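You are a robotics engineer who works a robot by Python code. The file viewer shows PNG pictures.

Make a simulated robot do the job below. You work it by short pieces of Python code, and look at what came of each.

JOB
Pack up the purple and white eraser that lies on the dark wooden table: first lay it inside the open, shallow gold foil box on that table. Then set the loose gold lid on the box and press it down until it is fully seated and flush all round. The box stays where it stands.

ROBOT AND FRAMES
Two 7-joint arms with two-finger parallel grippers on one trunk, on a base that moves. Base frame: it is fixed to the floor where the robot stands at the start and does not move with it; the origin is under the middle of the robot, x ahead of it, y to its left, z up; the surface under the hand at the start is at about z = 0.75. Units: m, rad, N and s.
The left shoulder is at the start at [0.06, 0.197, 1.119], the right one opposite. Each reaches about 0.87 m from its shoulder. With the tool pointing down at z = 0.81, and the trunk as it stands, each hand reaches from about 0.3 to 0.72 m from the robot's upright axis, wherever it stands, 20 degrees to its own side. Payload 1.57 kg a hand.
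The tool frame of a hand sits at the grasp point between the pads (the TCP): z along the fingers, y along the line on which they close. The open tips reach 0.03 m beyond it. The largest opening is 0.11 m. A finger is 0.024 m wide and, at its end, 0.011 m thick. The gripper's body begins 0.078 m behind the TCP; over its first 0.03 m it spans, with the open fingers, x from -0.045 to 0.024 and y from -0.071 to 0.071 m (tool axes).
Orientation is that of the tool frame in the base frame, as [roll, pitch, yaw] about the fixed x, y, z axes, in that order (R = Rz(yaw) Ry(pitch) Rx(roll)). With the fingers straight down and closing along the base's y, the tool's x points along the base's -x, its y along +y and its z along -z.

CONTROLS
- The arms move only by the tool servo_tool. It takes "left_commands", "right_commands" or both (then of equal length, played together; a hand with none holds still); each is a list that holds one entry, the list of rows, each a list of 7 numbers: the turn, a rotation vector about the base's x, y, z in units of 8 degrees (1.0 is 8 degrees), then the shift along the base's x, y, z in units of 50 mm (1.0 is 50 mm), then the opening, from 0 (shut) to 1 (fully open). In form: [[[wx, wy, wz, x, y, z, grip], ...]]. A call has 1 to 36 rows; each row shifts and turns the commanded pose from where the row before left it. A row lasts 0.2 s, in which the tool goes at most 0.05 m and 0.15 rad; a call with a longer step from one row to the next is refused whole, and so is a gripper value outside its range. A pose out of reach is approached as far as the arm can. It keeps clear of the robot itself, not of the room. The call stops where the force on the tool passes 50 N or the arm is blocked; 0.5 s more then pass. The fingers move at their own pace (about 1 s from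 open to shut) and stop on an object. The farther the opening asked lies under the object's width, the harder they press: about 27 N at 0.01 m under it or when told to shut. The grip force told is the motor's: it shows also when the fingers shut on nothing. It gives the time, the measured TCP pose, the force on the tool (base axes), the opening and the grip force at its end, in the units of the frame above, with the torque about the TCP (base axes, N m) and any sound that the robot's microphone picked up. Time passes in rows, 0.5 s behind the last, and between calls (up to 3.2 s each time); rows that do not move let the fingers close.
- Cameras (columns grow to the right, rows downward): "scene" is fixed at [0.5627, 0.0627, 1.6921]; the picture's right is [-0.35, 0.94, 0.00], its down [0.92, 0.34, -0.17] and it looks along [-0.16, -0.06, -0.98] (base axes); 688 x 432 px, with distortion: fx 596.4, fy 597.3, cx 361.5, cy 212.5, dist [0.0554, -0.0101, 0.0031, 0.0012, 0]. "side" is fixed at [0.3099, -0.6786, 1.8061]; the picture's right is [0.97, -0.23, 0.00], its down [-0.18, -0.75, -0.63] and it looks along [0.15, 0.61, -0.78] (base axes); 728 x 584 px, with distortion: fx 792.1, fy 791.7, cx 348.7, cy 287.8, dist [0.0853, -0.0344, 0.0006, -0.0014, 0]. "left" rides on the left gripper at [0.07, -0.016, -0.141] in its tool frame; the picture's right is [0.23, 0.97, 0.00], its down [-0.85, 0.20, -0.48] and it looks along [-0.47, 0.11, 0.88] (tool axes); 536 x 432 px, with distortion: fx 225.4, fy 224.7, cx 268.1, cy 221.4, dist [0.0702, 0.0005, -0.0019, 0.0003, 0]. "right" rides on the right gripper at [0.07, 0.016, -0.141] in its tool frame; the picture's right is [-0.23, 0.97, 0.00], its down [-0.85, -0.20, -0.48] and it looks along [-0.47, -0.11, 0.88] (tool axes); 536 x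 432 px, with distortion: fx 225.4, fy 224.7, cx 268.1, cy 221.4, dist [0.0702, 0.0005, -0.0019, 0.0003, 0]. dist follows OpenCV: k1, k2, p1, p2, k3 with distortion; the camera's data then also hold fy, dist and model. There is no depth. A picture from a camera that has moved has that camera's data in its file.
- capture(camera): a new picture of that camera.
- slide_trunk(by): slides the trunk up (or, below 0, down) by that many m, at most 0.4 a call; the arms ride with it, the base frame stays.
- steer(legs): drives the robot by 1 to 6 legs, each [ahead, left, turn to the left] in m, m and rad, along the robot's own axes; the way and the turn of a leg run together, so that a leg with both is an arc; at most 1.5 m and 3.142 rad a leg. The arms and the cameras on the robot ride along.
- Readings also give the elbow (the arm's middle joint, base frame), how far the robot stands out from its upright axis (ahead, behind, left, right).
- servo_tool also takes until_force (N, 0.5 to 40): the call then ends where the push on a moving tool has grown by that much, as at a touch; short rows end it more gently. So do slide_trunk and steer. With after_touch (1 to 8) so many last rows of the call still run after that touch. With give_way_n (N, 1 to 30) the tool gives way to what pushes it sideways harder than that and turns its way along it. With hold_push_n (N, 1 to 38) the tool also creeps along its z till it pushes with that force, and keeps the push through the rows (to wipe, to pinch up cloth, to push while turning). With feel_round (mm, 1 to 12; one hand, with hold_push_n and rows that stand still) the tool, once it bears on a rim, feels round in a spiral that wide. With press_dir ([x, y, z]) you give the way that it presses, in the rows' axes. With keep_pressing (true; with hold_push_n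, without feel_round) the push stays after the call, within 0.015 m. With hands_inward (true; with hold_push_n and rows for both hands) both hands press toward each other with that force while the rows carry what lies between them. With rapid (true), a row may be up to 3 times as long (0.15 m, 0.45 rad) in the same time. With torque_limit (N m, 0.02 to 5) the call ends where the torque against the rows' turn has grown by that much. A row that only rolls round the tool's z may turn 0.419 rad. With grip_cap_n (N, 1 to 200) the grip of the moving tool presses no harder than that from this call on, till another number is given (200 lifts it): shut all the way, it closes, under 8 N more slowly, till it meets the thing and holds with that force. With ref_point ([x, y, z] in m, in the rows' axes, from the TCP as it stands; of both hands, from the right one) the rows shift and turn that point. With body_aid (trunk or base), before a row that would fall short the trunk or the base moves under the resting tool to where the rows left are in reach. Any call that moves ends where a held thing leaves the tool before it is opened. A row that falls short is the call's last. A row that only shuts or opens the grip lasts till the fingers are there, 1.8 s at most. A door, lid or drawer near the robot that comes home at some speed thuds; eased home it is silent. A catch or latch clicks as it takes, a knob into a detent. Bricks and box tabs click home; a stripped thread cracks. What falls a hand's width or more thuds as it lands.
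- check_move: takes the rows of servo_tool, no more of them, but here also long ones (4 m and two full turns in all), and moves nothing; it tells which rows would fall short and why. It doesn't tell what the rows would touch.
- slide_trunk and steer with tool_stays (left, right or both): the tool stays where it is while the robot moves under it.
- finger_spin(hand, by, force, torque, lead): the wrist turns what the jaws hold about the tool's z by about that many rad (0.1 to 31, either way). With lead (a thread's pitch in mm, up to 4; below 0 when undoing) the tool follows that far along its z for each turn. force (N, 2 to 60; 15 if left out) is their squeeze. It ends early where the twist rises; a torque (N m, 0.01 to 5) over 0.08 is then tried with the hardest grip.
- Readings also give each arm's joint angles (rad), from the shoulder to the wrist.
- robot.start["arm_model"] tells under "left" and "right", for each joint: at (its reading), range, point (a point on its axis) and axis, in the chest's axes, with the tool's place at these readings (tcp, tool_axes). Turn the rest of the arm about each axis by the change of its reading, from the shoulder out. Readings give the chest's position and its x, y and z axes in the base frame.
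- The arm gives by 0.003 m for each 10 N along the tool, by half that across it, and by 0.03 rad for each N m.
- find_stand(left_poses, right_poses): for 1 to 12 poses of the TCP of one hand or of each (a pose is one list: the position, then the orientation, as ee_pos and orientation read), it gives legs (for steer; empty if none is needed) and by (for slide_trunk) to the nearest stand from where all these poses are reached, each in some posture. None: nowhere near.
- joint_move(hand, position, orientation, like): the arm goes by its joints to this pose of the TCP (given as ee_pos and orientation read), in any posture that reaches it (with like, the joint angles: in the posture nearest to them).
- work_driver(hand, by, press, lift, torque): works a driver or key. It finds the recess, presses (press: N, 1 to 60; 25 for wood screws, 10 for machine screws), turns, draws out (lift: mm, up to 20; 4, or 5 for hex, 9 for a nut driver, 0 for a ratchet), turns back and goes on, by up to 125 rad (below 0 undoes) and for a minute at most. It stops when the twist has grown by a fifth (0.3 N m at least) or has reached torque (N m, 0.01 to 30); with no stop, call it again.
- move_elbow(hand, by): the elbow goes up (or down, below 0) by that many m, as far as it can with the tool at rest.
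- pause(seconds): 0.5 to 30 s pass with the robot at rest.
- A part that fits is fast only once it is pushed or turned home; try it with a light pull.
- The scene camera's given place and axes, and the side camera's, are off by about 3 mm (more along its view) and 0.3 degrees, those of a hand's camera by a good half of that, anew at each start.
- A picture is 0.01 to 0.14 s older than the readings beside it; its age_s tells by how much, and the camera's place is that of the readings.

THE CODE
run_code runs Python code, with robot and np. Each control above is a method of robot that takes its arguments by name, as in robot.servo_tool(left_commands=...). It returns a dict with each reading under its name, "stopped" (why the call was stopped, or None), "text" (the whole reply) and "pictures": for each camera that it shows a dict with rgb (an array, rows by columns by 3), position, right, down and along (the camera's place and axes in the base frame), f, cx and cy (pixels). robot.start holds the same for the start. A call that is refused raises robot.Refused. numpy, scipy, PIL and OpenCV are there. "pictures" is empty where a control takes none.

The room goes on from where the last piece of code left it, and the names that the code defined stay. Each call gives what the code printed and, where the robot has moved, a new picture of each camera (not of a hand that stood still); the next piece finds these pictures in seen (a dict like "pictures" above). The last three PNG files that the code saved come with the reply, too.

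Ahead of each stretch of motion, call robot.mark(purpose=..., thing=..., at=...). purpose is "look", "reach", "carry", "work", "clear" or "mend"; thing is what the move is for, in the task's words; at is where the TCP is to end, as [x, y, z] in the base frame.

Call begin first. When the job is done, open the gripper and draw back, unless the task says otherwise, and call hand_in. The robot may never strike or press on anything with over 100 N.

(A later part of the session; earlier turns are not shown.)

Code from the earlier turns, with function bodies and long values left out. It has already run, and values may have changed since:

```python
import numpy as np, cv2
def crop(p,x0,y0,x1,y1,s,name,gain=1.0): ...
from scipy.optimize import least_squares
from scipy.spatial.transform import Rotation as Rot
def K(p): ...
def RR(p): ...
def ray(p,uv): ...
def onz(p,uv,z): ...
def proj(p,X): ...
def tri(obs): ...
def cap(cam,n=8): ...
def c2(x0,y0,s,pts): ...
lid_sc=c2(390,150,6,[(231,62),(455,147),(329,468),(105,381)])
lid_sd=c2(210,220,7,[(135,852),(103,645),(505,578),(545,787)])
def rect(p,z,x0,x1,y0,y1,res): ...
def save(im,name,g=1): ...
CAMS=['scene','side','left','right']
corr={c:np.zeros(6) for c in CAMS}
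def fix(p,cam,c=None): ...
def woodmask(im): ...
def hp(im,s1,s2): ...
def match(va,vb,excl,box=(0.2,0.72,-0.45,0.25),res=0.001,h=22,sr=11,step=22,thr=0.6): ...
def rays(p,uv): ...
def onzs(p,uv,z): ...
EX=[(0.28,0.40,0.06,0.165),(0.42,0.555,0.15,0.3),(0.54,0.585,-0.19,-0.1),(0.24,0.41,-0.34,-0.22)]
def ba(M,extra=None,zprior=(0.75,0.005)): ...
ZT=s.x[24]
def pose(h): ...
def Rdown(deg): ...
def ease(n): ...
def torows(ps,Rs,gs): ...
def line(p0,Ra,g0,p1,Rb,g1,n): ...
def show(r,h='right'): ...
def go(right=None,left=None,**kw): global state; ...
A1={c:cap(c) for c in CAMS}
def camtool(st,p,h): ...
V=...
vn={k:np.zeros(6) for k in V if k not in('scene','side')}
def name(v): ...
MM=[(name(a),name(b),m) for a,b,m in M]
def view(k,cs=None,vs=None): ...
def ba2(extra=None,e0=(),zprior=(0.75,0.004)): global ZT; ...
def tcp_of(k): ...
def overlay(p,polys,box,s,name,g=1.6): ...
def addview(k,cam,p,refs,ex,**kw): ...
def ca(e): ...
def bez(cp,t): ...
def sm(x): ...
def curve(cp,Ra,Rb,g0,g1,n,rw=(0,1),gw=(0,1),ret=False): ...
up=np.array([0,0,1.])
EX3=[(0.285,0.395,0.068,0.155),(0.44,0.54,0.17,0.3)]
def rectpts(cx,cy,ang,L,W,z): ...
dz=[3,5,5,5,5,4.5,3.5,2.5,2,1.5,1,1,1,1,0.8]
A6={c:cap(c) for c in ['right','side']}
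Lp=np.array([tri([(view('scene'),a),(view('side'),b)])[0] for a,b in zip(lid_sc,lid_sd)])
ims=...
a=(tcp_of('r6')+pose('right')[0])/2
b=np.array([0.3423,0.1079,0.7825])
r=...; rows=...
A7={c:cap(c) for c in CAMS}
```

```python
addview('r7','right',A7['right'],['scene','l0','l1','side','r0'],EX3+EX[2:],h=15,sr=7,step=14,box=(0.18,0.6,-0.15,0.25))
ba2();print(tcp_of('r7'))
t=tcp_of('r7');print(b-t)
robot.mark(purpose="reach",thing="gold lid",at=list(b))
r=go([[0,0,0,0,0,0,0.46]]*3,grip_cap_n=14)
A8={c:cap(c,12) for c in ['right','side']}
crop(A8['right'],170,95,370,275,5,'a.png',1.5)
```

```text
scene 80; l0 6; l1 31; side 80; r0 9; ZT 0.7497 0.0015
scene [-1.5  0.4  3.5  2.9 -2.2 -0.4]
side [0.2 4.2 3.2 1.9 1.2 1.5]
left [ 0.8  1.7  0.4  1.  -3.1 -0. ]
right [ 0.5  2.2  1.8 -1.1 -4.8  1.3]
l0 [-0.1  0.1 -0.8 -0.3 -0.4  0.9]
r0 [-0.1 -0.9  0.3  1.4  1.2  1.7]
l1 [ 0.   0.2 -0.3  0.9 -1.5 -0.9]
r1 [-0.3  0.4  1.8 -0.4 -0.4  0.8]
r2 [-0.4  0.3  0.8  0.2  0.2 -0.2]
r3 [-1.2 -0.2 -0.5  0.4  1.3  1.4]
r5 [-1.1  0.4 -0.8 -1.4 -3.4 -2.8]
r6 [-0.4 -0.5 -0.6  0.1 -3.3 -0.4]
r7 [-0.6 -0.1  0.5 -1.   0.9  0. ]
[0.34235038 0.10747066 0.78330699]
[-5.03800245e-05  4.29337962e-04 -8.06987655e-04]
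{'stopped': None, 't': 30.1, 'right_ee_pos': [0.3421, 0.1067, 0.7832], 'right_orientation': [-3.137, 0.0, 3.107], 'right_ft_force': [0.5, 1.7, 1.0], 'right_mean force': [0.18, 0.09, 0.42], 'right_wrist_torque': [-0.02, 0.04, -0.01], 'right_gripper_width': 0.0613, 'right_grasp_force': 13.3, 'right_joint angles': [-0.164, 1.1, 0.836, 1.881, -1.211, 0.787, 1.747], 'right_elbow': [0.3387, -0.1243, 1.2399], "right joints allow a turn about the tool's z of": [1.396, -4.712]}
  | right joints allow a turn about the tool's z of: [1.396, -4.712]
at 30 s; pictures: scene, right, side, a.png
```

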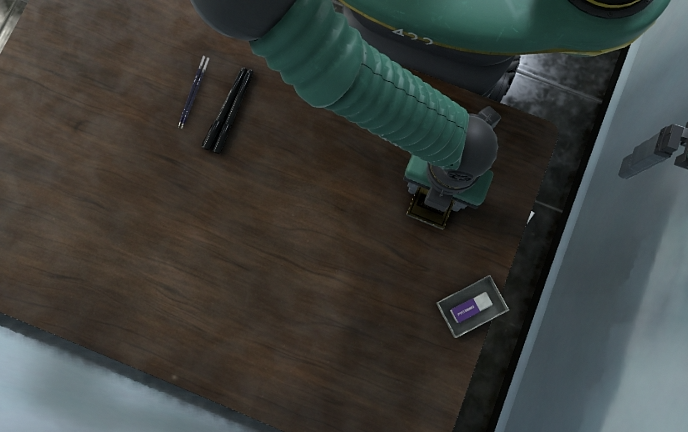

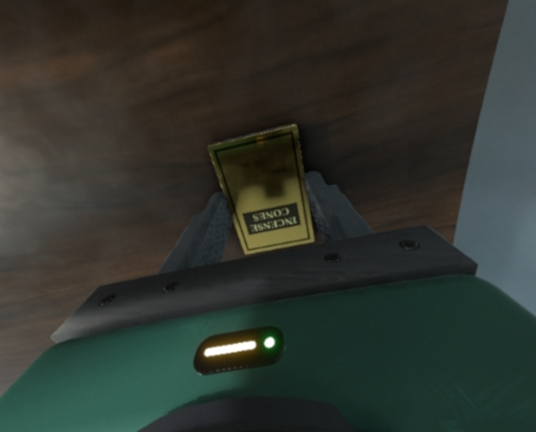

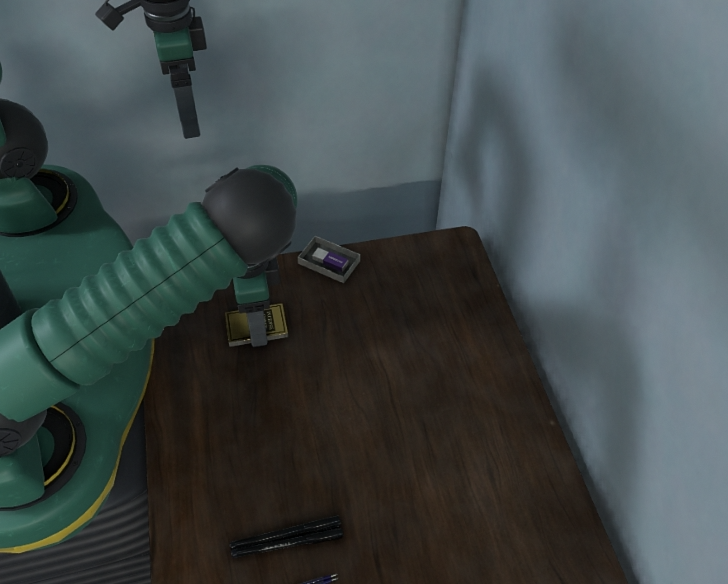

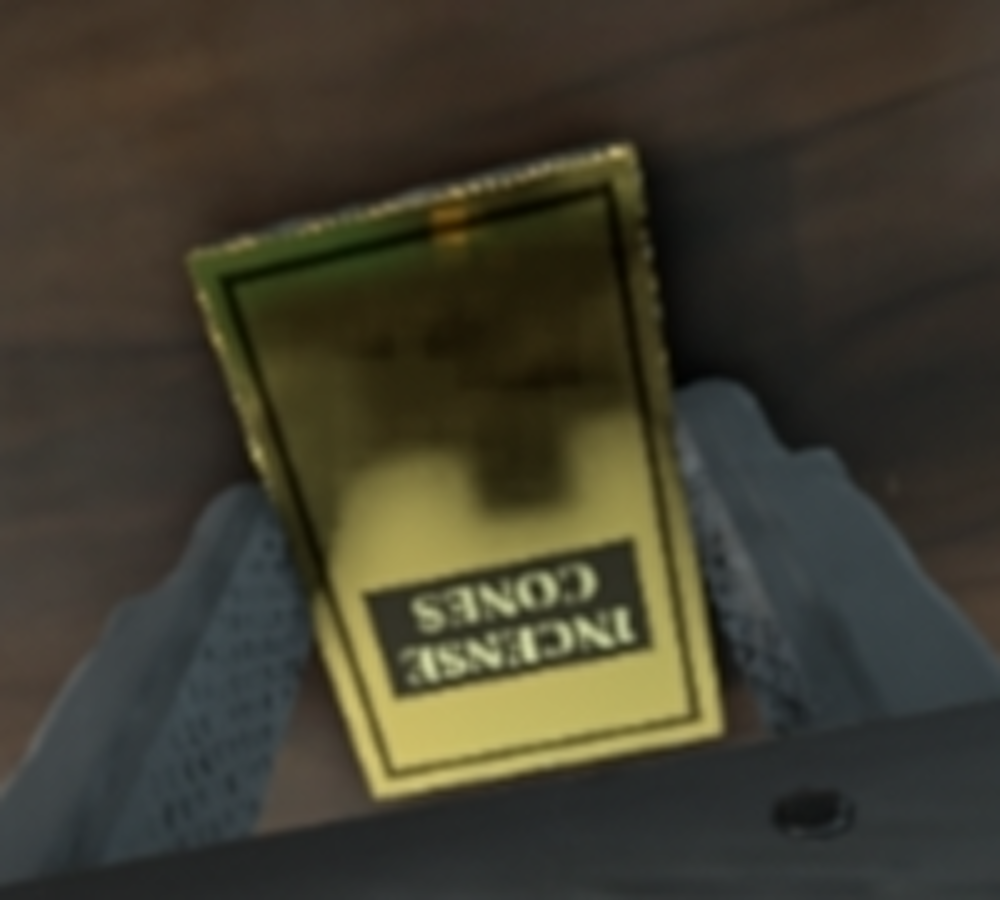

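```python
from scipy.ndimage import map_coordinates, gaussian_filter1d
addview('r8','right',A8['right'],['scene','side','r7'],EX3+EX[2:],h=15,sr=7,step=14,box=(0.18,0.6,-0.15,0.25))
ba2();print(tcp_of('r7'),tcp_of('r8'))
def gray(p): return p['rgb'].mean(2)
def samp(p,X):
    uv=proj(p,X);ok=(uv[:,0]>1)&(uv[:,1]>1)&(uv[:,0]<p['rgb'].shape[1]-2)&(uv[:,1]<p['rgb'].shape[0]-2)
    v=map_coordinates(gray(p),[uv[:,1],uv[:,0]],order=3,mode='nearest');v[~ok]=np.nan;return v
def profile(p,a,b,n,offs):
    ts=np.linspace(0,1,25);X=(a+(b-a)*ts[:,None])[:,None,:]+offs[None,:,None]*n
    return samp(p,X.reshape(-1,3)).reshape(25,-1).mean(0)
def ridgepts(p,C,sign,segs=None,rng=0.0022):
    out=[];offs=np.arange(-rng,rng+1e-9,0.00005);c=C.mean(0)
    for e in range(4):
        a,b=C[e],C[(e+1)%4];n=(a+b)/2-c;n/=np.linalg.norm(n)
        for t0,t1 in (segs[e] if segs else [(.08,.29),(.29,.5),(.5,.71),(.71,.92)]):
            pr=sign*profile(p,a+(b-a)*t0,a+(b-a)*t1,n,offs)
            if np.isnan(pr).any(): continue
            i=pr.argmax()
            if i in(0,len(offs)-1): continue
            out.append((e,proj(p,a+(b-a)*(t0+t1)/2+n*offs[i])[0],offs[i]))
    return out
def edgeres(p,C,pts):
    o=np.array(p['position']);r=[];D=rays(p,[u for _,u,_ in pts])
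    for (e,u,_),d in zip(pts,D):
        n=np.cross(C[e]-o,C[(e+1)%4]-o);r.append(p['f']*(n@d)/np.linalg.norm(n))
    return np.array(r)
x=np.array([0.3423,0.1079,np.radians(178.1),0.0875,0.0545,0.7613])
ks=['scene','side','l0','l1','r5','r6','r7']
for it in range(2):
    O={k:ridgepts(view(k),rectpts(*x),-1) for k in ks}
    s=least_squares(lambda x:np.concatenate([edgeres(view(k),rectpts(*x),O[k]) for k in ks]),x,x_scale=.001,loss='soft_l1',f_scale=.2);x=s.x
print('lid',x.round(5),np.degrees(x[2]))
for k in ks: print(k,edgeres(view(k),rectpts(*x),O[k]).round(2))
LID0=x.copy()
def fitlid(p,x0):
    x=np.array(x0)
    for it in range(2):
        O=ridgepts(p,rectpts(*x),-1)
        s=least_squares(lambda y:edgeres(p,rectpts(y[0],y[1],y[2],LID0[3],LID0[4],y[3]),O),x[[0,1,2,5]],x_scale=.001,loss='soft_l1',f_scale=.2);x[[0,1,2,5]]=s.x
    print('lid',x.round(5),np.degrees(x[2]).round(2),s.fun.std().round(2),len(O));return x
fitlid(view('r7'),LID0);LID8=fitlid(view('r8'),LID0)
# box rim profiles
xb=np.array([0.4880,0.2153,np.radians(137.2),0.0905,0.058,0.768])
for nm,p,segs in [('sc0',view('scene'),None),('sc1',fix(A1['scene'],'scene'),None),('sc7',fix(A7['scene'],'scene'),None),
   ('r5',view('r5'),[[(.6,.78),(.78,.95)],[(.1,.5),(.5,.9)],[(.05,.25),(.25,.45)],[]]),
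   ('r6',view('r6'),[[(.55,.75),(.75,.95)],[(.1,.5),(.5,.9)],[(.05,.25),(.25,.45)],[(.4,.55),(.55,.72)]])]:
    O=ridgepts(p,rectpts(*xb),1,segs,rng=.003)
    print(nm,[[round(o*1000,2) for e,u,o in O if e==k] for k in range(4)])
```

```text
scene 93; side 92; r7 87; ZT 0.7497 0.0015
scene [-1.6  0.3  3.7  2.9 -2.3 -0.2]
side [0.3 4.3 3.3 1.9 1.2 1.6]
left [ 0.6  1.7  0.4  0.9 -3.1  0. ]
right [ 0.5  2.3  1.8 -1.2 -4.7  1.6]
l0 [-0.1  0.1 -0.8 -0.3 -0.4  0.9]
r0 [-0.2 -1.   0.3  1.5  1.   1.6]
l1 [ 0.   0.2 -0.3  0.9 -1.5 -0.9]
r1 [-0.3  0.4  1.8 -0.3 -0.6  0.7]
r2 [-0.4  0.3  0.8  0.2 -0.  -0.3]
r3 [-1.2 -0.3 -0.5  0.4  1.2  1.3]
r5 [-1.2  0.4 -0.7 -1.4 -3.6 -2.9]
r6 [-0.5 -0.5 -0.5  0.2 -3.3 -0.4]
r7 [-0.8 -0.1  0.5 -1.   0.8 -0.1]
r8 [ 0.6 -0.   0.  -0.2  1.   0.8]
[0.34228259 0.10730151 0.78330856] [0.34241205 0.10697644 0.78342591]
lid [0.34218 0.10749 3.10956 0.08667 0.05411 0.76086] 178.16459599148007
scene [-0.01 -0.04 -0.07 -0.06 -0.03  0.03 -0.03 -0.03 -0.   -0.03 -0.03 -0.03
 -0.    0.03 -0.   -0.  ]
side [-0.01 -0.06 -0.16  0.02  0.09  0.03 -0.   -0.03  0.17  0.    0.1   0.1
  0.06 -0.   -0.09 -0.09]
l0 [ 0.03  0.03 -0.01 -0.1   0.06  0.07  0.03 -0.    0.  ]
l1 [ 0.04 -0.07 -0.05  0.03  0.02 -0.01 -0.   -0.06  0.13  0.02 -0.08 -0.
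 -0.03 -0.05  0.03  0.03]
r5 [ 0.07  0.11  0.15  0.2  -0.01  0.04  0.08  0.04 -0.01 -0.   -0.   -0.05]
r6 [-0.33 -0.26  0.24  0.24 -0.01 -0.01 -0.06 -0.06]
r7 [ 0.05  0.05 -0.    0.    0.05 -0.01 -0.01 -0.01 -0.08 -0.14 -0.13 -0.12
  0.05  0.05  0.05  0.05]
lid [0.34215 0.10755 3.1101  0.08667 0.05411 0.76087] 178.2 0.05 16
lid [0.34219 0.10689 3.10488 0.08667 0.05411 0.76116] 177.9 0.08 16
sc0 [[np.float64(0.7), np.float64(0.65), np.float64(0.6), np.float64(0.35)], [np.float64(-0.35), np.float64(-0.3), np.float64(-0.3), np.float64(-0.35)], [np.float64(-1.05), np.float64(-1.1), np.float64(-1.2), np.float64(-1.8)], [np.float64(0.65), np.float64(0.5), np.float64(1.1), np.float64(1.0)]]
sc1 [[np.float64(0.7), np.float64(0.7), np.float64(0.55), np.float64(0.35)], [np.float64(-0.35), np.float64(-0.3), np.float64(-0.35), np.float64(-0.4)], [np.float64(-0.95), np.float64(-1.15), np.float64(-1.2), np.float64(-1.45)], [np.float64(1.1), np.float64(0.4), np.float64(0.8), np.float64(0.75)]]
sc7 [[np.float64(-0.85), np.float64(-1.05), np.float64(-1.15), np.float64(-0.75)], [np.float64(-0.35), np.float64(-0.3), np.float64(-0.3), np.float64(-0.35)], [np.float64(0.2), np.float64(0.4), np.float64(0.45), np.float64(0.45)], [np.float64(0.6), np.float64(0.6), np.float64(1.05), np.float64(0.7)]]
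r5 [[np.float64(0.0), np.float64(-0.15)], [np.float64(0.35), np.float64(0.35)], [np.float64(-0.8), np.float64(-1.1)], []]
r6 [[np.float64(-0.2), np.float64(-0.25)], [np.float64(0.45), np.float64(0.45)], [np.float64(-0.2), np.float64(-0.25)], [np.float64(-0.1), np.float64(-0.2)]]
at 30 s; pictures: none, as the robot has not moved
```

```python
u=np.array([np.cos(xb[2]),np.sin(xb[2]),0]);v=np.array([-u[1],u[0],0])
BC=np.array([xb[0],xb[1],0.768])+u*0.0001-v*0.0008;print(BC)
a=tcp_of('r8');dang=xb[2]-LID8[2];Rd=Rot.from_euler('z',dang)
off=Rd.apply(a-np.array([LID8[0],LID8[1],ZT]));print(off)
b=BC+off+up*0.04-u*0.008
robot.mark(purpose="carry",thing="gold lid",at=list(map(float,BC+off)))
Ra=pose('right')[1]
rows=curve([a,a+up*.06,a+up*.09,b+up*.035,b],Ra,Rd*Ra,0.46,0.46,16,rw=(.2,.9),ret=True)
r=go(rows)
A9={c:cap(c,12) for c in ['right','side','scene']}
crop(A9['right'],190,105,350,265,6,'a.png',1.5)
crop(A9['side'],285,205,375,295,11,'b.png',1.7)
```

```text
[0.48847018 0.21595493 0.768     ]
[ 2.24132873e-04 -7.76285816e-05  3.36992405e-02]
[[0.3424 0.107  0.7834 0.46  ]
 [0.3424 0.107  0.7857 0.46  ]
 [0.3424 0.107  0.7926 0.46  ]
 [0.3428 0.1073 0.8038 0.46  ]
 [0.3449 0.1087 0.8186 0.46  ]
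 [0.3517 0.1133 0.8348 0.46  ]
 [0.3649 0.1222 0.8481 0.46  ]
 [0.3822 0.134  0.8567 0.46  ]
 [0.4012 0.1469 0.8617 0.46  ]
 [0.4206 0.1601 0.864  0.46  ]
 [0.4393 0.1729 0.8643 0.46  ]
 [0.4565 0.1846 0.8628 0.46  ]
 [0.4715 0.1947 0.8598 0.46  ]
 [0.4833 0.2028 0.8553 0.46  ]
 [0.4912 0.2082 0.8496 0.46  ]
 [0.4943 0.2103 0.844  0.46  ]
 [0.4946 0.2104 0.8417 0.46  ]]
{'stopped': None, 't': 33.7, 'right_ee_pos': [0.4948, 0.2105, 0.8407], 'right_orientation': [-3.137, 0.008, 2.402], 'right_ft_force': [-0.8, 0.0, -1.0], 'right_wrist_torque': [0.0, -0.01, 0.01], 'right_gripper_width': 0.0613, 'right_grasp_force': 12.9, 'right_joint angles': [-0.452, 1.333, 0.827, 0.846, -0.869, 1.229, 1.819], 'right_elbow': [0.3261, -0.0392, 1.1701], "right joints allow a turn about the tool's z of": [0.698, -4.887]}
  | right joints allow a turn about the tool's z of: [0.698, -4.887]
at 34 s; pictures: scene, right, side, a.png, b.png
```

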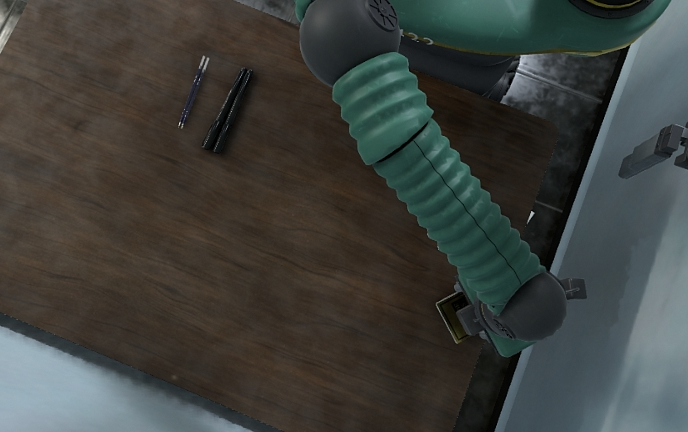

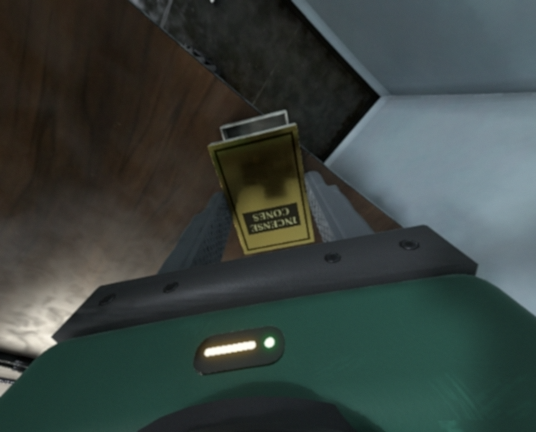

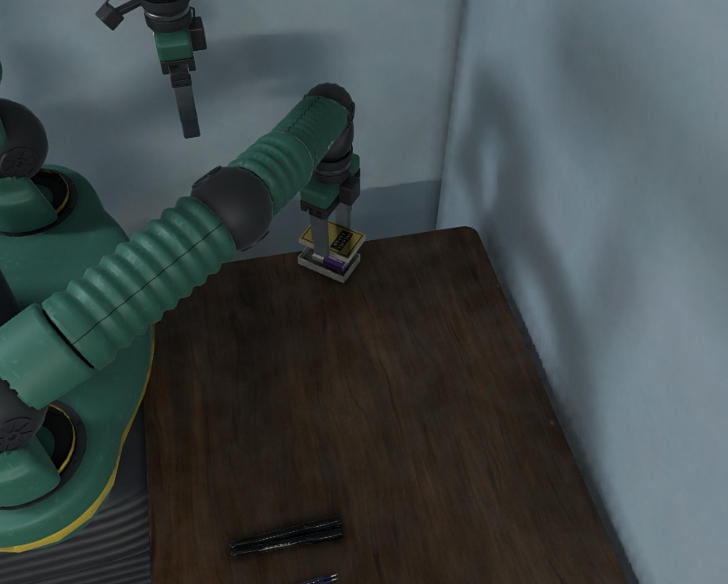

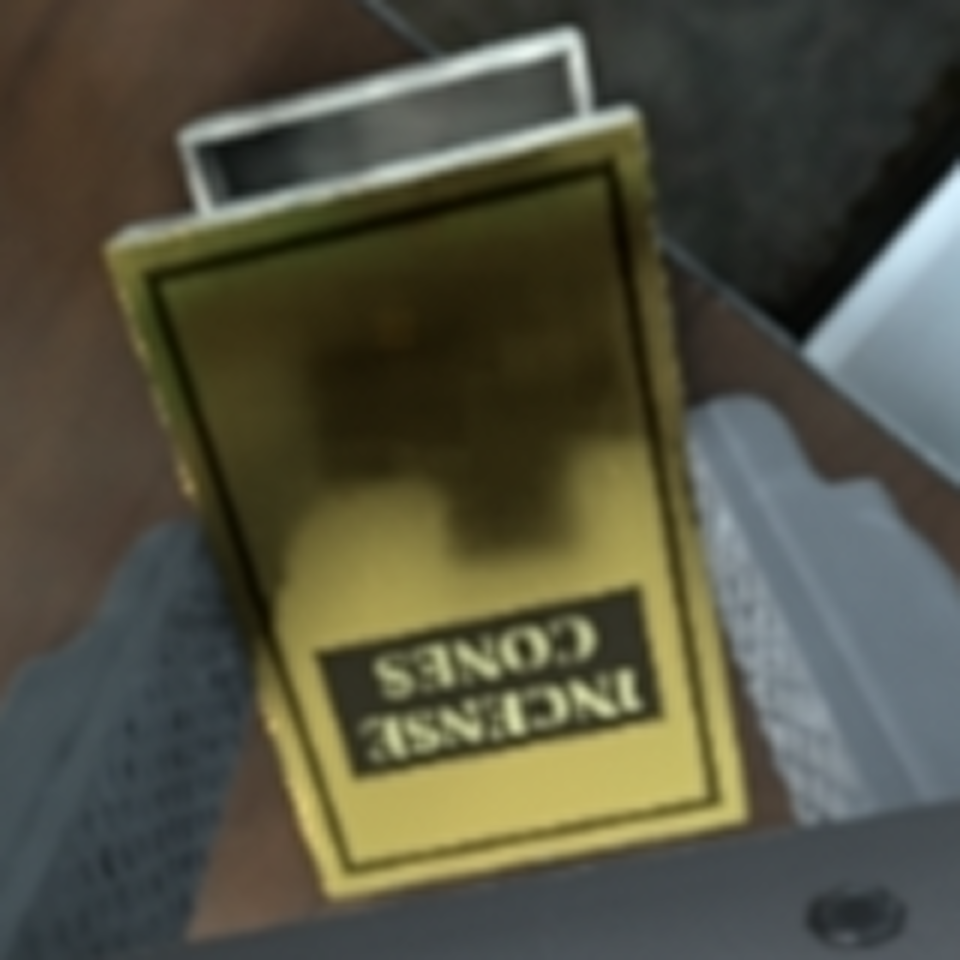

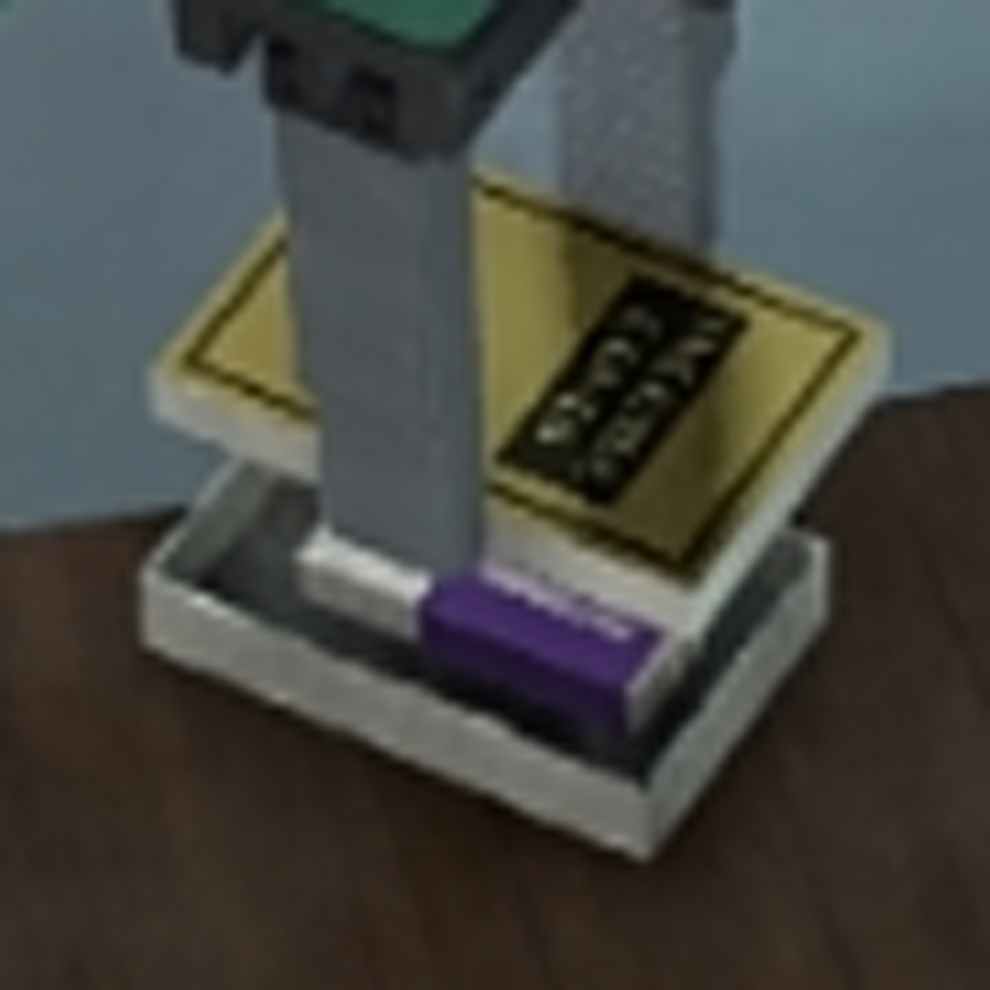

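```python
addview('r9','right',A9['right'],['scene','l0','side','r5','r6'],EX3+EX[2:],h=15,sr=7,step=12,box=(0.2,0.72,-0.1,0.25))
ba2();print(tcp_of('r8'),tcp_of('r9'))
def lidpts(y,L=None,W=None,dz=0):
    C=rectpts(0,0,0,L or LID0[3],W or LID0[4],dz);return Rot.from_euler('xyz',y[3:6]).apply(C)+y[:3]
def fit6(ps,y0,segs=None):
    y=np.array(y0,float)
    for it in range(3):
        Os=[ridgepts(p,lidpts(y),-1,sg) for p,sg in zip(ps,segs or [None]*len(ps))]
        s=least_squares(lambda y:np.concatenate([edgeres(p,lidpts(y),O) for p,O in zip(ps,Os)]),y,x_scale=.001,loss='soft_l1',f_scale=.15);y=s.x
    print('lid6',y[:3].round(5),np.degrees(y[3:]).round(2),s.fun.std().round(2));return y
LID8=fitlid(view('r8'),LID8)
y8=np.r_[LID8[0],LID8[1],LID8[5],0,0,LID8[2]]
def carry(y,ka,kb):
    a,b=view(ka),view(kb);Rm=RR(b).T@RR(a)
    y=np.r_[Rm@(y[:3]-a['position'])+b['position'],(Rot.from_matrix(Rm)*Rot.from_euler('xyz',y[3:])).as_euler('xyz')]
    print('rigid',y[:3].round(5),np.degrees(y[3:]).round(2));return y
fit6([view('r8')],y8)
y9=carry(y8,'r8','r9');y9f=fit6([view('r9')],y9)
sidesegs=[[(.08,.33),(.8,.93)],[(.1,.5)],[(.3,.6),(.6,.92)],[(.1,.5),(.5,.9)]]
fit6([view('r9'),fix(A9['side'],'side')],y9,[None,sidesegs])
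xb=np.array([BC[0],BC[1],np.radians(137.2),0.0905,0.0575,0.768])
for nm,p,segs in [('sc7',fix(A7['scene'],'scene'),None),
   ('r9',view('r9'),[[(.87,.96)],[(.1,.3),(.3,.5),(.5,.7),(.7,.9)],[(.04,.13)],[]]),
   ('r5',view('r5'),[[(.6,.78),(.78,.95)],[(.1,.5),(.5,.9)],[(.05,.25),(.25,.45)],[]]),
   ('r6',view('r6'),[[(.55,.75),(.75,.95)],[(.1,.5),(.5,.9)],[(.05,.25),(.25,.45)],[(.4,.55),(.55,.72)]])]:
    O=ridgepts(p,rectpts(*xb),1,segs,rng=.003)
    print(nm,[[float(round(o*1000,2)) for e,u_,o in O if e==k] for k in range(4)])
def rectuv(p,c,ang,z,res=0.00015,hu=.056,hv=.038):
    u=np.array([np.cos(ang),np.sin(ang),0]);v=np.array([-u[1],u[0],0])
    us=np.arange(hu,-hu,-res);vs=np.arange(hv,-hv,-res)
    X=np.array([c[0],c[1],z])+us[:,None,None]*u+vs[None,:,None]*v
    uv=proj(p,X.reshape(-1,3)).astype(np.float32)
    im=cv2.remap(p['rgb'].astype(np.float32),uv[:,0].reshape(X.shape[:2]),uv[:,1].reshape(X.shape[:2]),cv2.INTER_CUBIC)
    return im
def drawr(im,L,W,res=0.00015,hu=.056,hv=.038):
    im=np.ascontiguousarray(im);cv2.rectangle(im,(int(round((hv-W/2)/res)),int(round((hu-L/2)/res))),(int(round((hv+W/2)/res)),int(round((hu+L/2)/res))),(255,0,0),1);return im
save(np.hstack([drawr(rectuv(p,BC,xb[2],.768)*1.3,.0917,.0587) for p in[view('r9'),fix(A7['scene'],'scene'),fix(A8['side'],'side')]]),'a.png')
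save(np.hstack([drawr(rectuv(p,y,y[5],y[2])*1.5,.0947,.0621) for p,y in[(view('r9'),y9f),(view('r8'),y8),(fix(A9['side'],'side'),y9f)]]),'b.png')
```

```text
scene 79; l0 62; side 67; r5 68; r6 44; ZT 0.7501 0.0015
scene [-1.7  0.2  4.3  2.8 -2.3 -0.4]
side [0.1 4.3 4.2 1.9 1.  1.5]
left [ 0.2  1.7  0.5  0.9 -3.  -0.1]
right [ 0.4  2.5  1.7 -1.1 -4.7  1.4]
l0 [-0.1  0.1 -0.8 -0.3 -0.4  0.8]
r0 [-0.  -1.1  0.4  1.3  1.   1.6]
l1 [-0.1  0.3 -0.3  1.  -1.5 -0.9]
r1 [-0.3  0.3  1.9 -0.4 -0.5  0.7]
r2 [-0.4  0.3  0.9  0.1  0.  -0.3]
r3 [-1.1 -0.3 -0.5  0.3  1.2  1.3]
r5 [-1.1  0.5 -0.5 -1.2 -2.7 -2.2]
r6 [-0.6 -0.2 -0.3 -0.3 -3.5 -0.2]
r7 [-0.8 -0.   0.5 -1.   0.8 -0.1]
r8 [ 0.5  0.1  0.1 -0.2  1.   0.7]
r9 [-0.8 -0.2 -0.5  0.7 -0.6 -0.7]
[0.3425274  0.1069399  0.78339767] [0.49464846 0.21128911 0.84151019]
lid [0.34235 0.10666 3.10481 0.08667 0.05411 0.76135] 177.89 0.08 16
lid6 [0.34232 0.10667 0.76154] [ 3.000e-02 -2.100e-01  1.779e+02] 0.08
rigid [0.49441 0.2114  0.81932] [-7.0000e-02  3.7000e-01  1.3752e+02]
lid6 [0.49441 0.21137 0.81942] [-2.0000e-02  2.2000e-01  1.3756e+02] 0.08
lid6 [0.49442 0.2113  0.81911] [1.0000e-02 5.0000e-01 1.3755e+02] 0.09
sc7 [[0.45, 0.2, 0.15, 0.55], [-0.6, -0.6, -0.55, -0.6], [-0.65, -0.45, -0.4, -0.4], [0.9, 0.8, 1.2, 0.95]]
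r9 [[0.0], [0.05, 0.05, 0.2, 0.35], [-0.15], []]
r5 [[1.35, 1.2], [0.0, 0.05], [-1.6, -1.95], []]
r6 [[1.2, 1.15], [0.1, 0.1], [-1.05, -1.1], [0.35, 0.25]]
at 34 s; pictures: a.png, b.png
```

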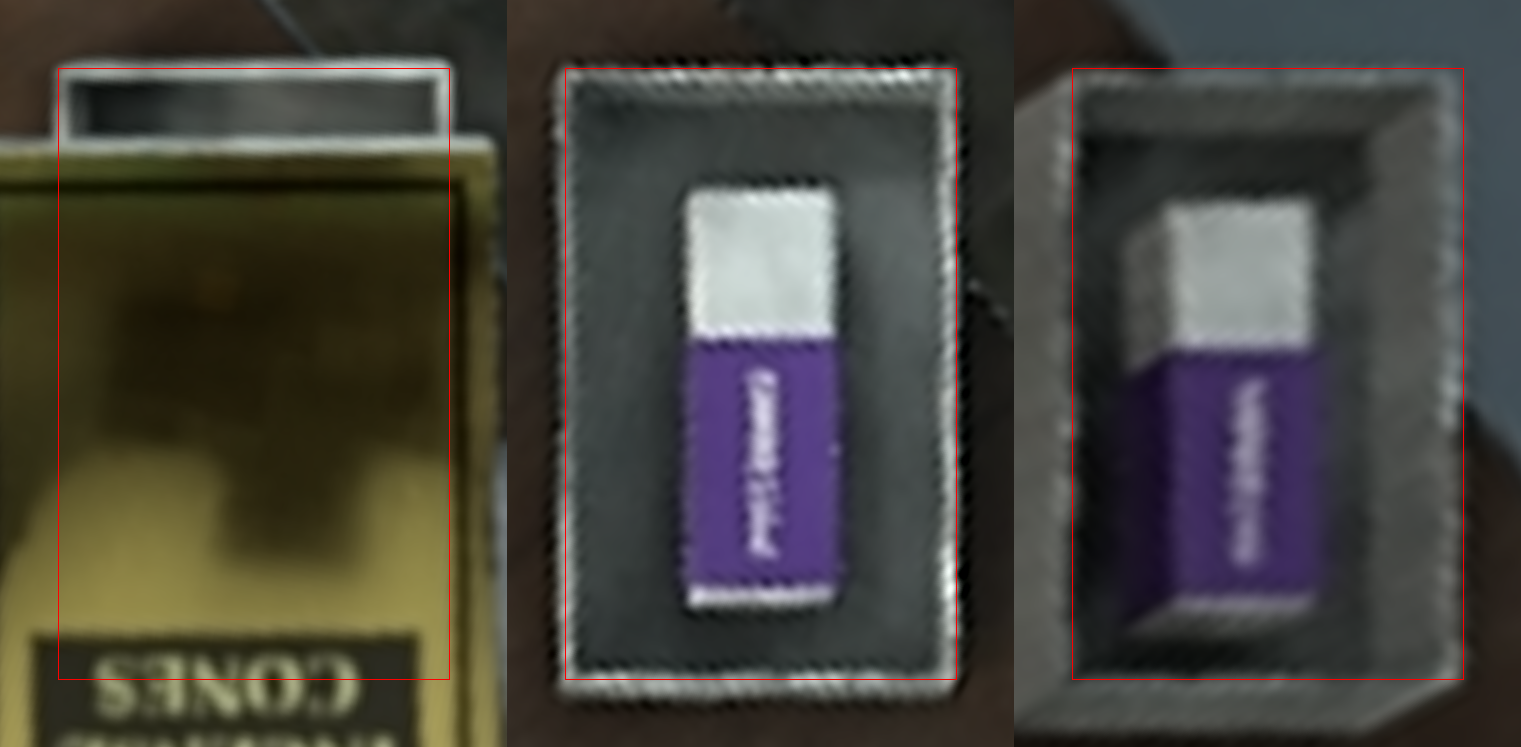

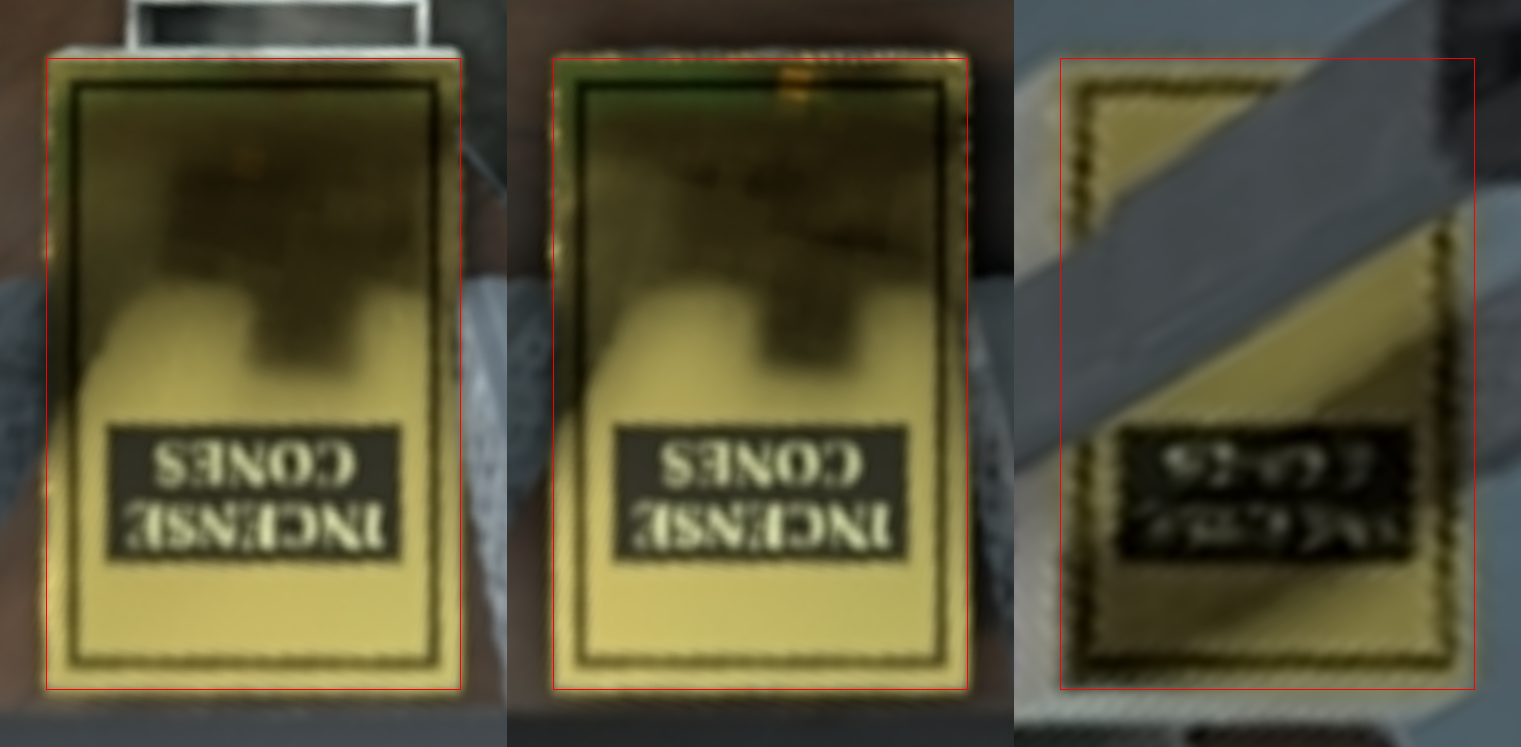

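```python
BC2=BC-u*0.00025+v*0.0001;BANG=np.radians(137.35)
BCcam=RR(view('r9'))@(BC2-view('r9')['position'])
y=np.r_[y9[:3],np.radians([-0.03,0.35,137.54])]
def delta(y,t,ztop):
    bc=RR(view('r9')).T@BCcam+view('r9')['position']
    Rd=Rot.from_euler('z',BANG)*Rot.from_euler('xyz',y[3:]).inv()
    return np.array([bc[0],bc[1],ztop])+Rd.apply(t-y[:3]),Rd
a=tcp_of('r9');b,Rd=delta(y,a,0.7825);print(a,b)
robot.mark(purpose="carry",thing="gold lid",at=[float(b[0]),float(b[1]),0.801])
Ra=pose('right')[1]
r=go(curve([a,b+up*.025,b+up*.012,b],Ra,Rd*Ra,0.46,0.46,7,rw=(0,.7)))
A10={c:cap(c,12) for c in ['right','side','scene']}
addview('r10','right',A10['right'],['scene','l0','side','r9','r6'],EX3+EX[2:],h=15,sr=7,step=12,box=(0.2,0.72,-0.1,0.25))
ba2();print(tcp_of('r10'))
LID8=fitlid(view('r8'),LID8);y8=np.r_[LID8[0],LID8[1],LID8[5],0,0,LID8[2]]
y10=carry(y8,'r8','r10');y10f=fit6([view('r10')],y10)
y10s=fit6([view('r10'),fix(A10['side'],'side')],y10,[None,sidesegs])
bc=RR(view('r9')).T@BCcam+view('r9')['position']
for yy in(y10,y10f,y10s): print('lid-box mm u,v',((yy[:3]-bc)@u*1000).round(2),((yy[:3]-bc)@v*1000).round(2))
crop(A10['side'],285,215,375,295,12,'a.png',1.7)
crop(A10['scene'],425,275,500,350,12,'b.png',1.7)
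```

```text
[0.49464846 0.21128911 0.84151019] [0.48892757 0.21551897 0.80468459]
{'stopped': None, 't': 35.4, 'right_ee_pos': [0.4889, 0.2154, 0.8039], 'right_orientation': [-3.139, -0.001, 2.394], 'right_ft_force': [-0.3, 0.2, 0.3], 'right_wrist_torque': [0.0, -0.01, -0.01], 'right_gripper_width': 0.0613, 'right_grasp_force': 13.8, 'right_joint angles': [-0.457, 1.415, 0.855, 0.824, -0.93, 1.192, 1.843], 'right_elbow': [0.3277, -0.0343, 1.143], "right joints allow a turn about the tool's z of": [0.175, -4.887]}
  | right joints allow a turn about the tool's z of: [0.175, -4.887]
scene 37; l0 40; side 33; r9 45; r6 38; ZT 0.7501 0.0015
scene [-1.6  0.2  4.2  2.8 -2.2 -0.2]
side [0.1 4.3 4.1 1.8 1.1 1.7]
left [ 0.3  1.6  0.5  0.9 -3.1  0.1]
right [ 0.4  2.5  1.6 -1.1 -5.2  1.6]
l0 [-0.1  0.  -0.8 -0.3 -0.4  0.9]
r0 [-0.  -1.2  0.5  1.4  1.5  1.6]
l1 [-0.1  0.3 -0.3  1.  -1.5 -0.9]
r1 [-0.4  0.2  2.  -0.3 -0.1  0.7]
r2 [-0.4  0.2  0.9  0.2  0.4 -0.3]
r3 [-1.2 -0.4 -0.4  0.4  1.6  1.3]
r5 [-1.1  0.3 -0.4 -1.2 -2.3 -2.2]
r6 [-0.7 -0.3 -0.3 -0.4 -3.4 -0.2]
r7 [-0.9 -0.1  0.6 -1.   1.2 -0.2]
r8 [ 0.5 -0.1  0.2 -0.2  1.5  0.7]
r9 [-0.8 -0.3 -0.5  0.7 -0.2 -0.8]
r10 [ 0.8  0.8 -0.4 -0.3 -4.4  0.4]
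[0.4889295  0.21501507 0.80507579]
lid [0.34225 0.10667 3.10503 0.08667 0.05411 0.76135] 177.91 0.08 16
rigid [0.48891 0.21533 0.78309] [-2.1000e-01 -8.0000e-02  1.3718e+02]
lid6 [0.48891 0.2153  0.78318] [-1.3000e-01 -2.2000e-01  1.3722e+02] 0.08
lid6 [0.48899 0.21511 0.78243] [  0.22   0.32 137.19] 0.14
lid-box mm u,v -0.59 0.05
lid-box mm u,v -0.61 0.07
lid-box mm u,v -0.8 0.15
at 35 s; pictures: scene, right, side, a.png, b.png
```

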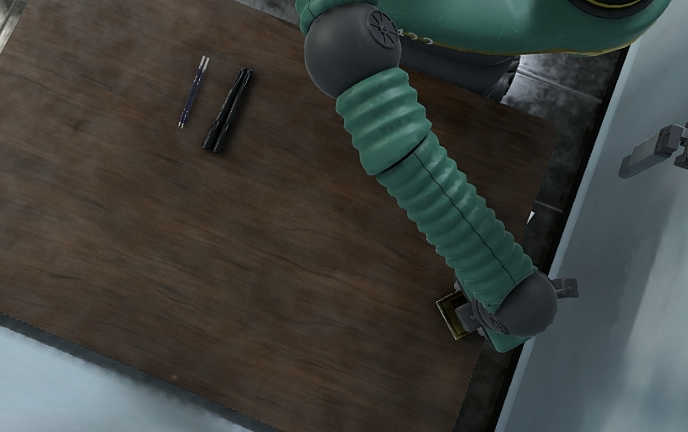

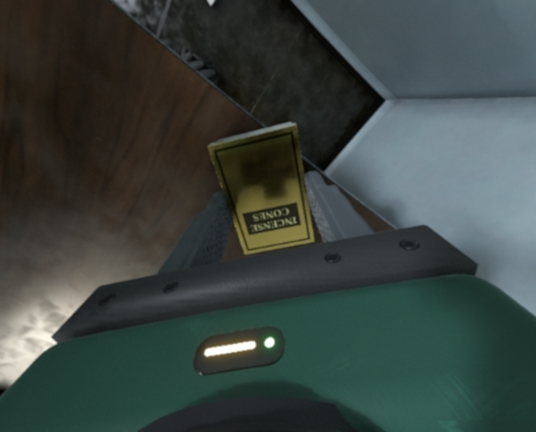

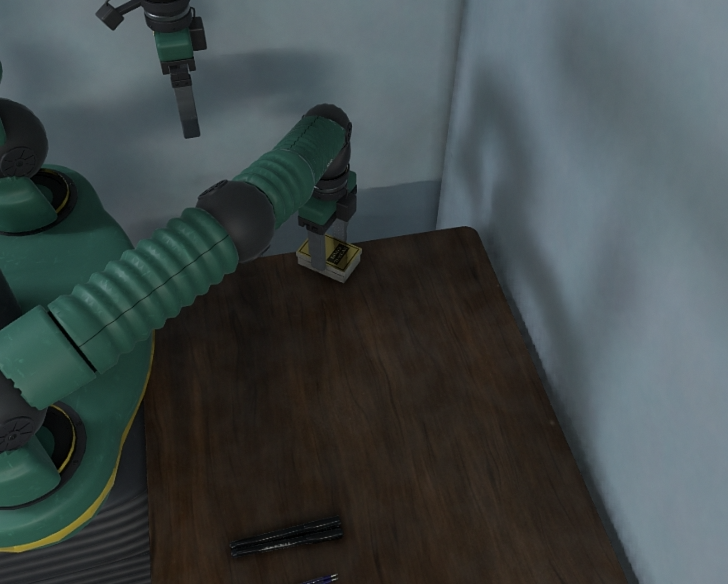

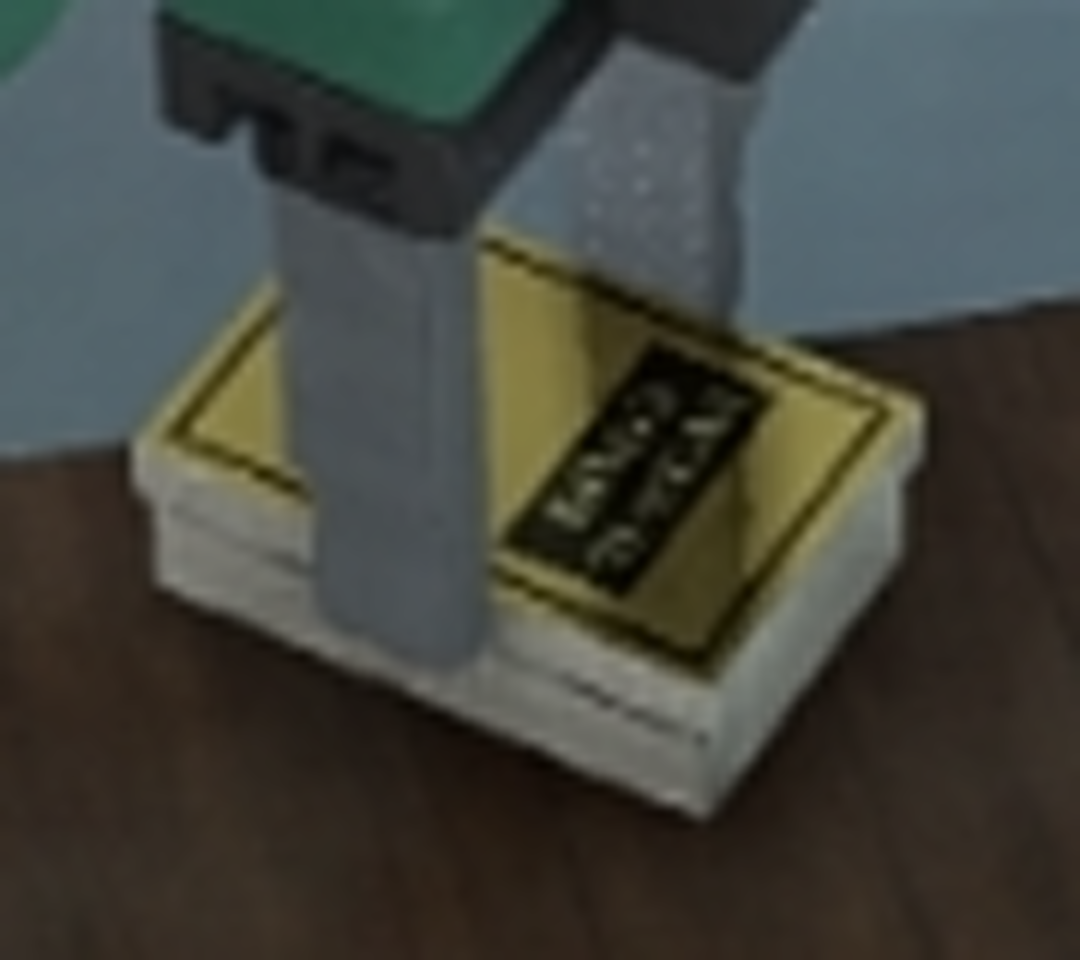

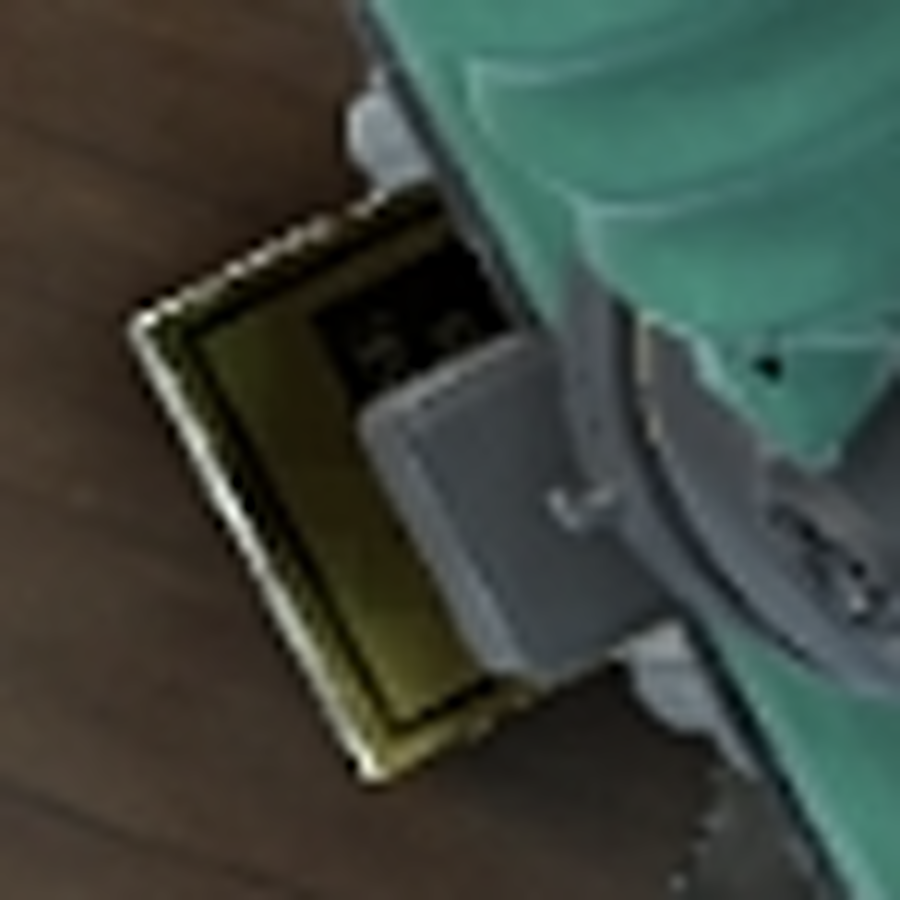

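```python
robot.mark(purpose="carry",thing="gold lid",at=[0.4886,0.2154,0.792])
rows=[]
for i in range(15):
    d=-up*0.001+(u*0.00025 if i<2 else 0)
    rows.append([0,0,0.006 if i<2 else 0]+list(map(float,d/0.05))+[0.46])
r=go(rows,until_force=4.0)
def meas(k):
    A={c:cap(c,10) for c in ['right','side','scene']}
    addview(k,'right',A['right'],['scene','l0','side','r10','r6'],EX3+EX[2:],h=15,sr=7,step=12,box=(0.2,0.72,-0.1,0.25))
    ms=[(a,m) for a,b_,m in MM if b_==k]
    def f(x):
        q=fix(V[k][1],'right',corr['right']+x)
        return np.concatenate([((onzs(view(a),m[:,:2],ZT)-onzs(q,m[:,2:4],ZT))[:,:2]/[.0003,.0005]).ravel() for a,m in ms]+[x/np.array([.0009]*3+[.003]*3)])
    vn[k]=least_squares(f,np.zeros(6),x_scale=.001,loss='soft_l1').x
    print(tcp_of(k))
    y=carry(y8,'r8',k);yf=fit6([view(k)],y);ys=fit6([view(k),fix(A['side'],'side')],yf,[None,sidesegs])
    for yy in(y,yf,ys): print('lid-box mm u,v',((yy[:3]-bc)@u*1000).round(2),((yy[:3]-bc)@v*1000).round(2))
    crop(A['side'],285,215,375,295,12,'a.png',1.7)
    return A,ys
A11,y11=meas('r11')
```

```text
{'stopped': "stopped in row 7 (right hand): the force on the tool changed by as much as was asked; the commanded pose now lies on the row's line, as far along as the tool got", 't': 37.4, 'right_ee_pos': [0.4885, 0.2141, 0.8003], 'right_orientation': [-3.139, -0.001, 2.394], 'right_ft_force': [0.0, -0.2, 0.3], 'right_wrist_torque': [0.03, -0.02, 0.0], 'right_gripper_width': 0.0613, 'right_grasp_force': 13.5, 'right_joint angles': [-0.461, 1.424, 0.85, 0.817, -0.929, 1.185, 1.84], 'right_elbow': [0.327, -0.0332, 1.1404], "right joints allow a turn about the tool's z of": [0.175, -4.887]}
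  | right joints allow a turn about the tool's z of: [0.175, -4.887]
  | stopped in row 7 (right hand): the force on the tool changed by as much as was asked; the commanded pose now lies on the row's line, as far along as the tool got
scene 39; l0 39; side 36; r10 44; r6 41; [0.48897457 0.2153871  0.80057091]
rigid [0.48895 0.21542 0.77868] [ -0.2    0.   137.05]
lid6 [0.48895 0.21542 0.77883] [-9.0000e-02 -3.1000e-01  1.3707e+02] 0.08
lid6 [0.48905 0.21519 0.77797] [  0.15   0.32 137.07] 0.15
lid-box mm u,v -0.56 -0.05
lid-box mm u,v -0.56 -0.05
lid-box mm u,v -0.79 0.05
at 37 s; pictures: scene, right, side, a.png
```

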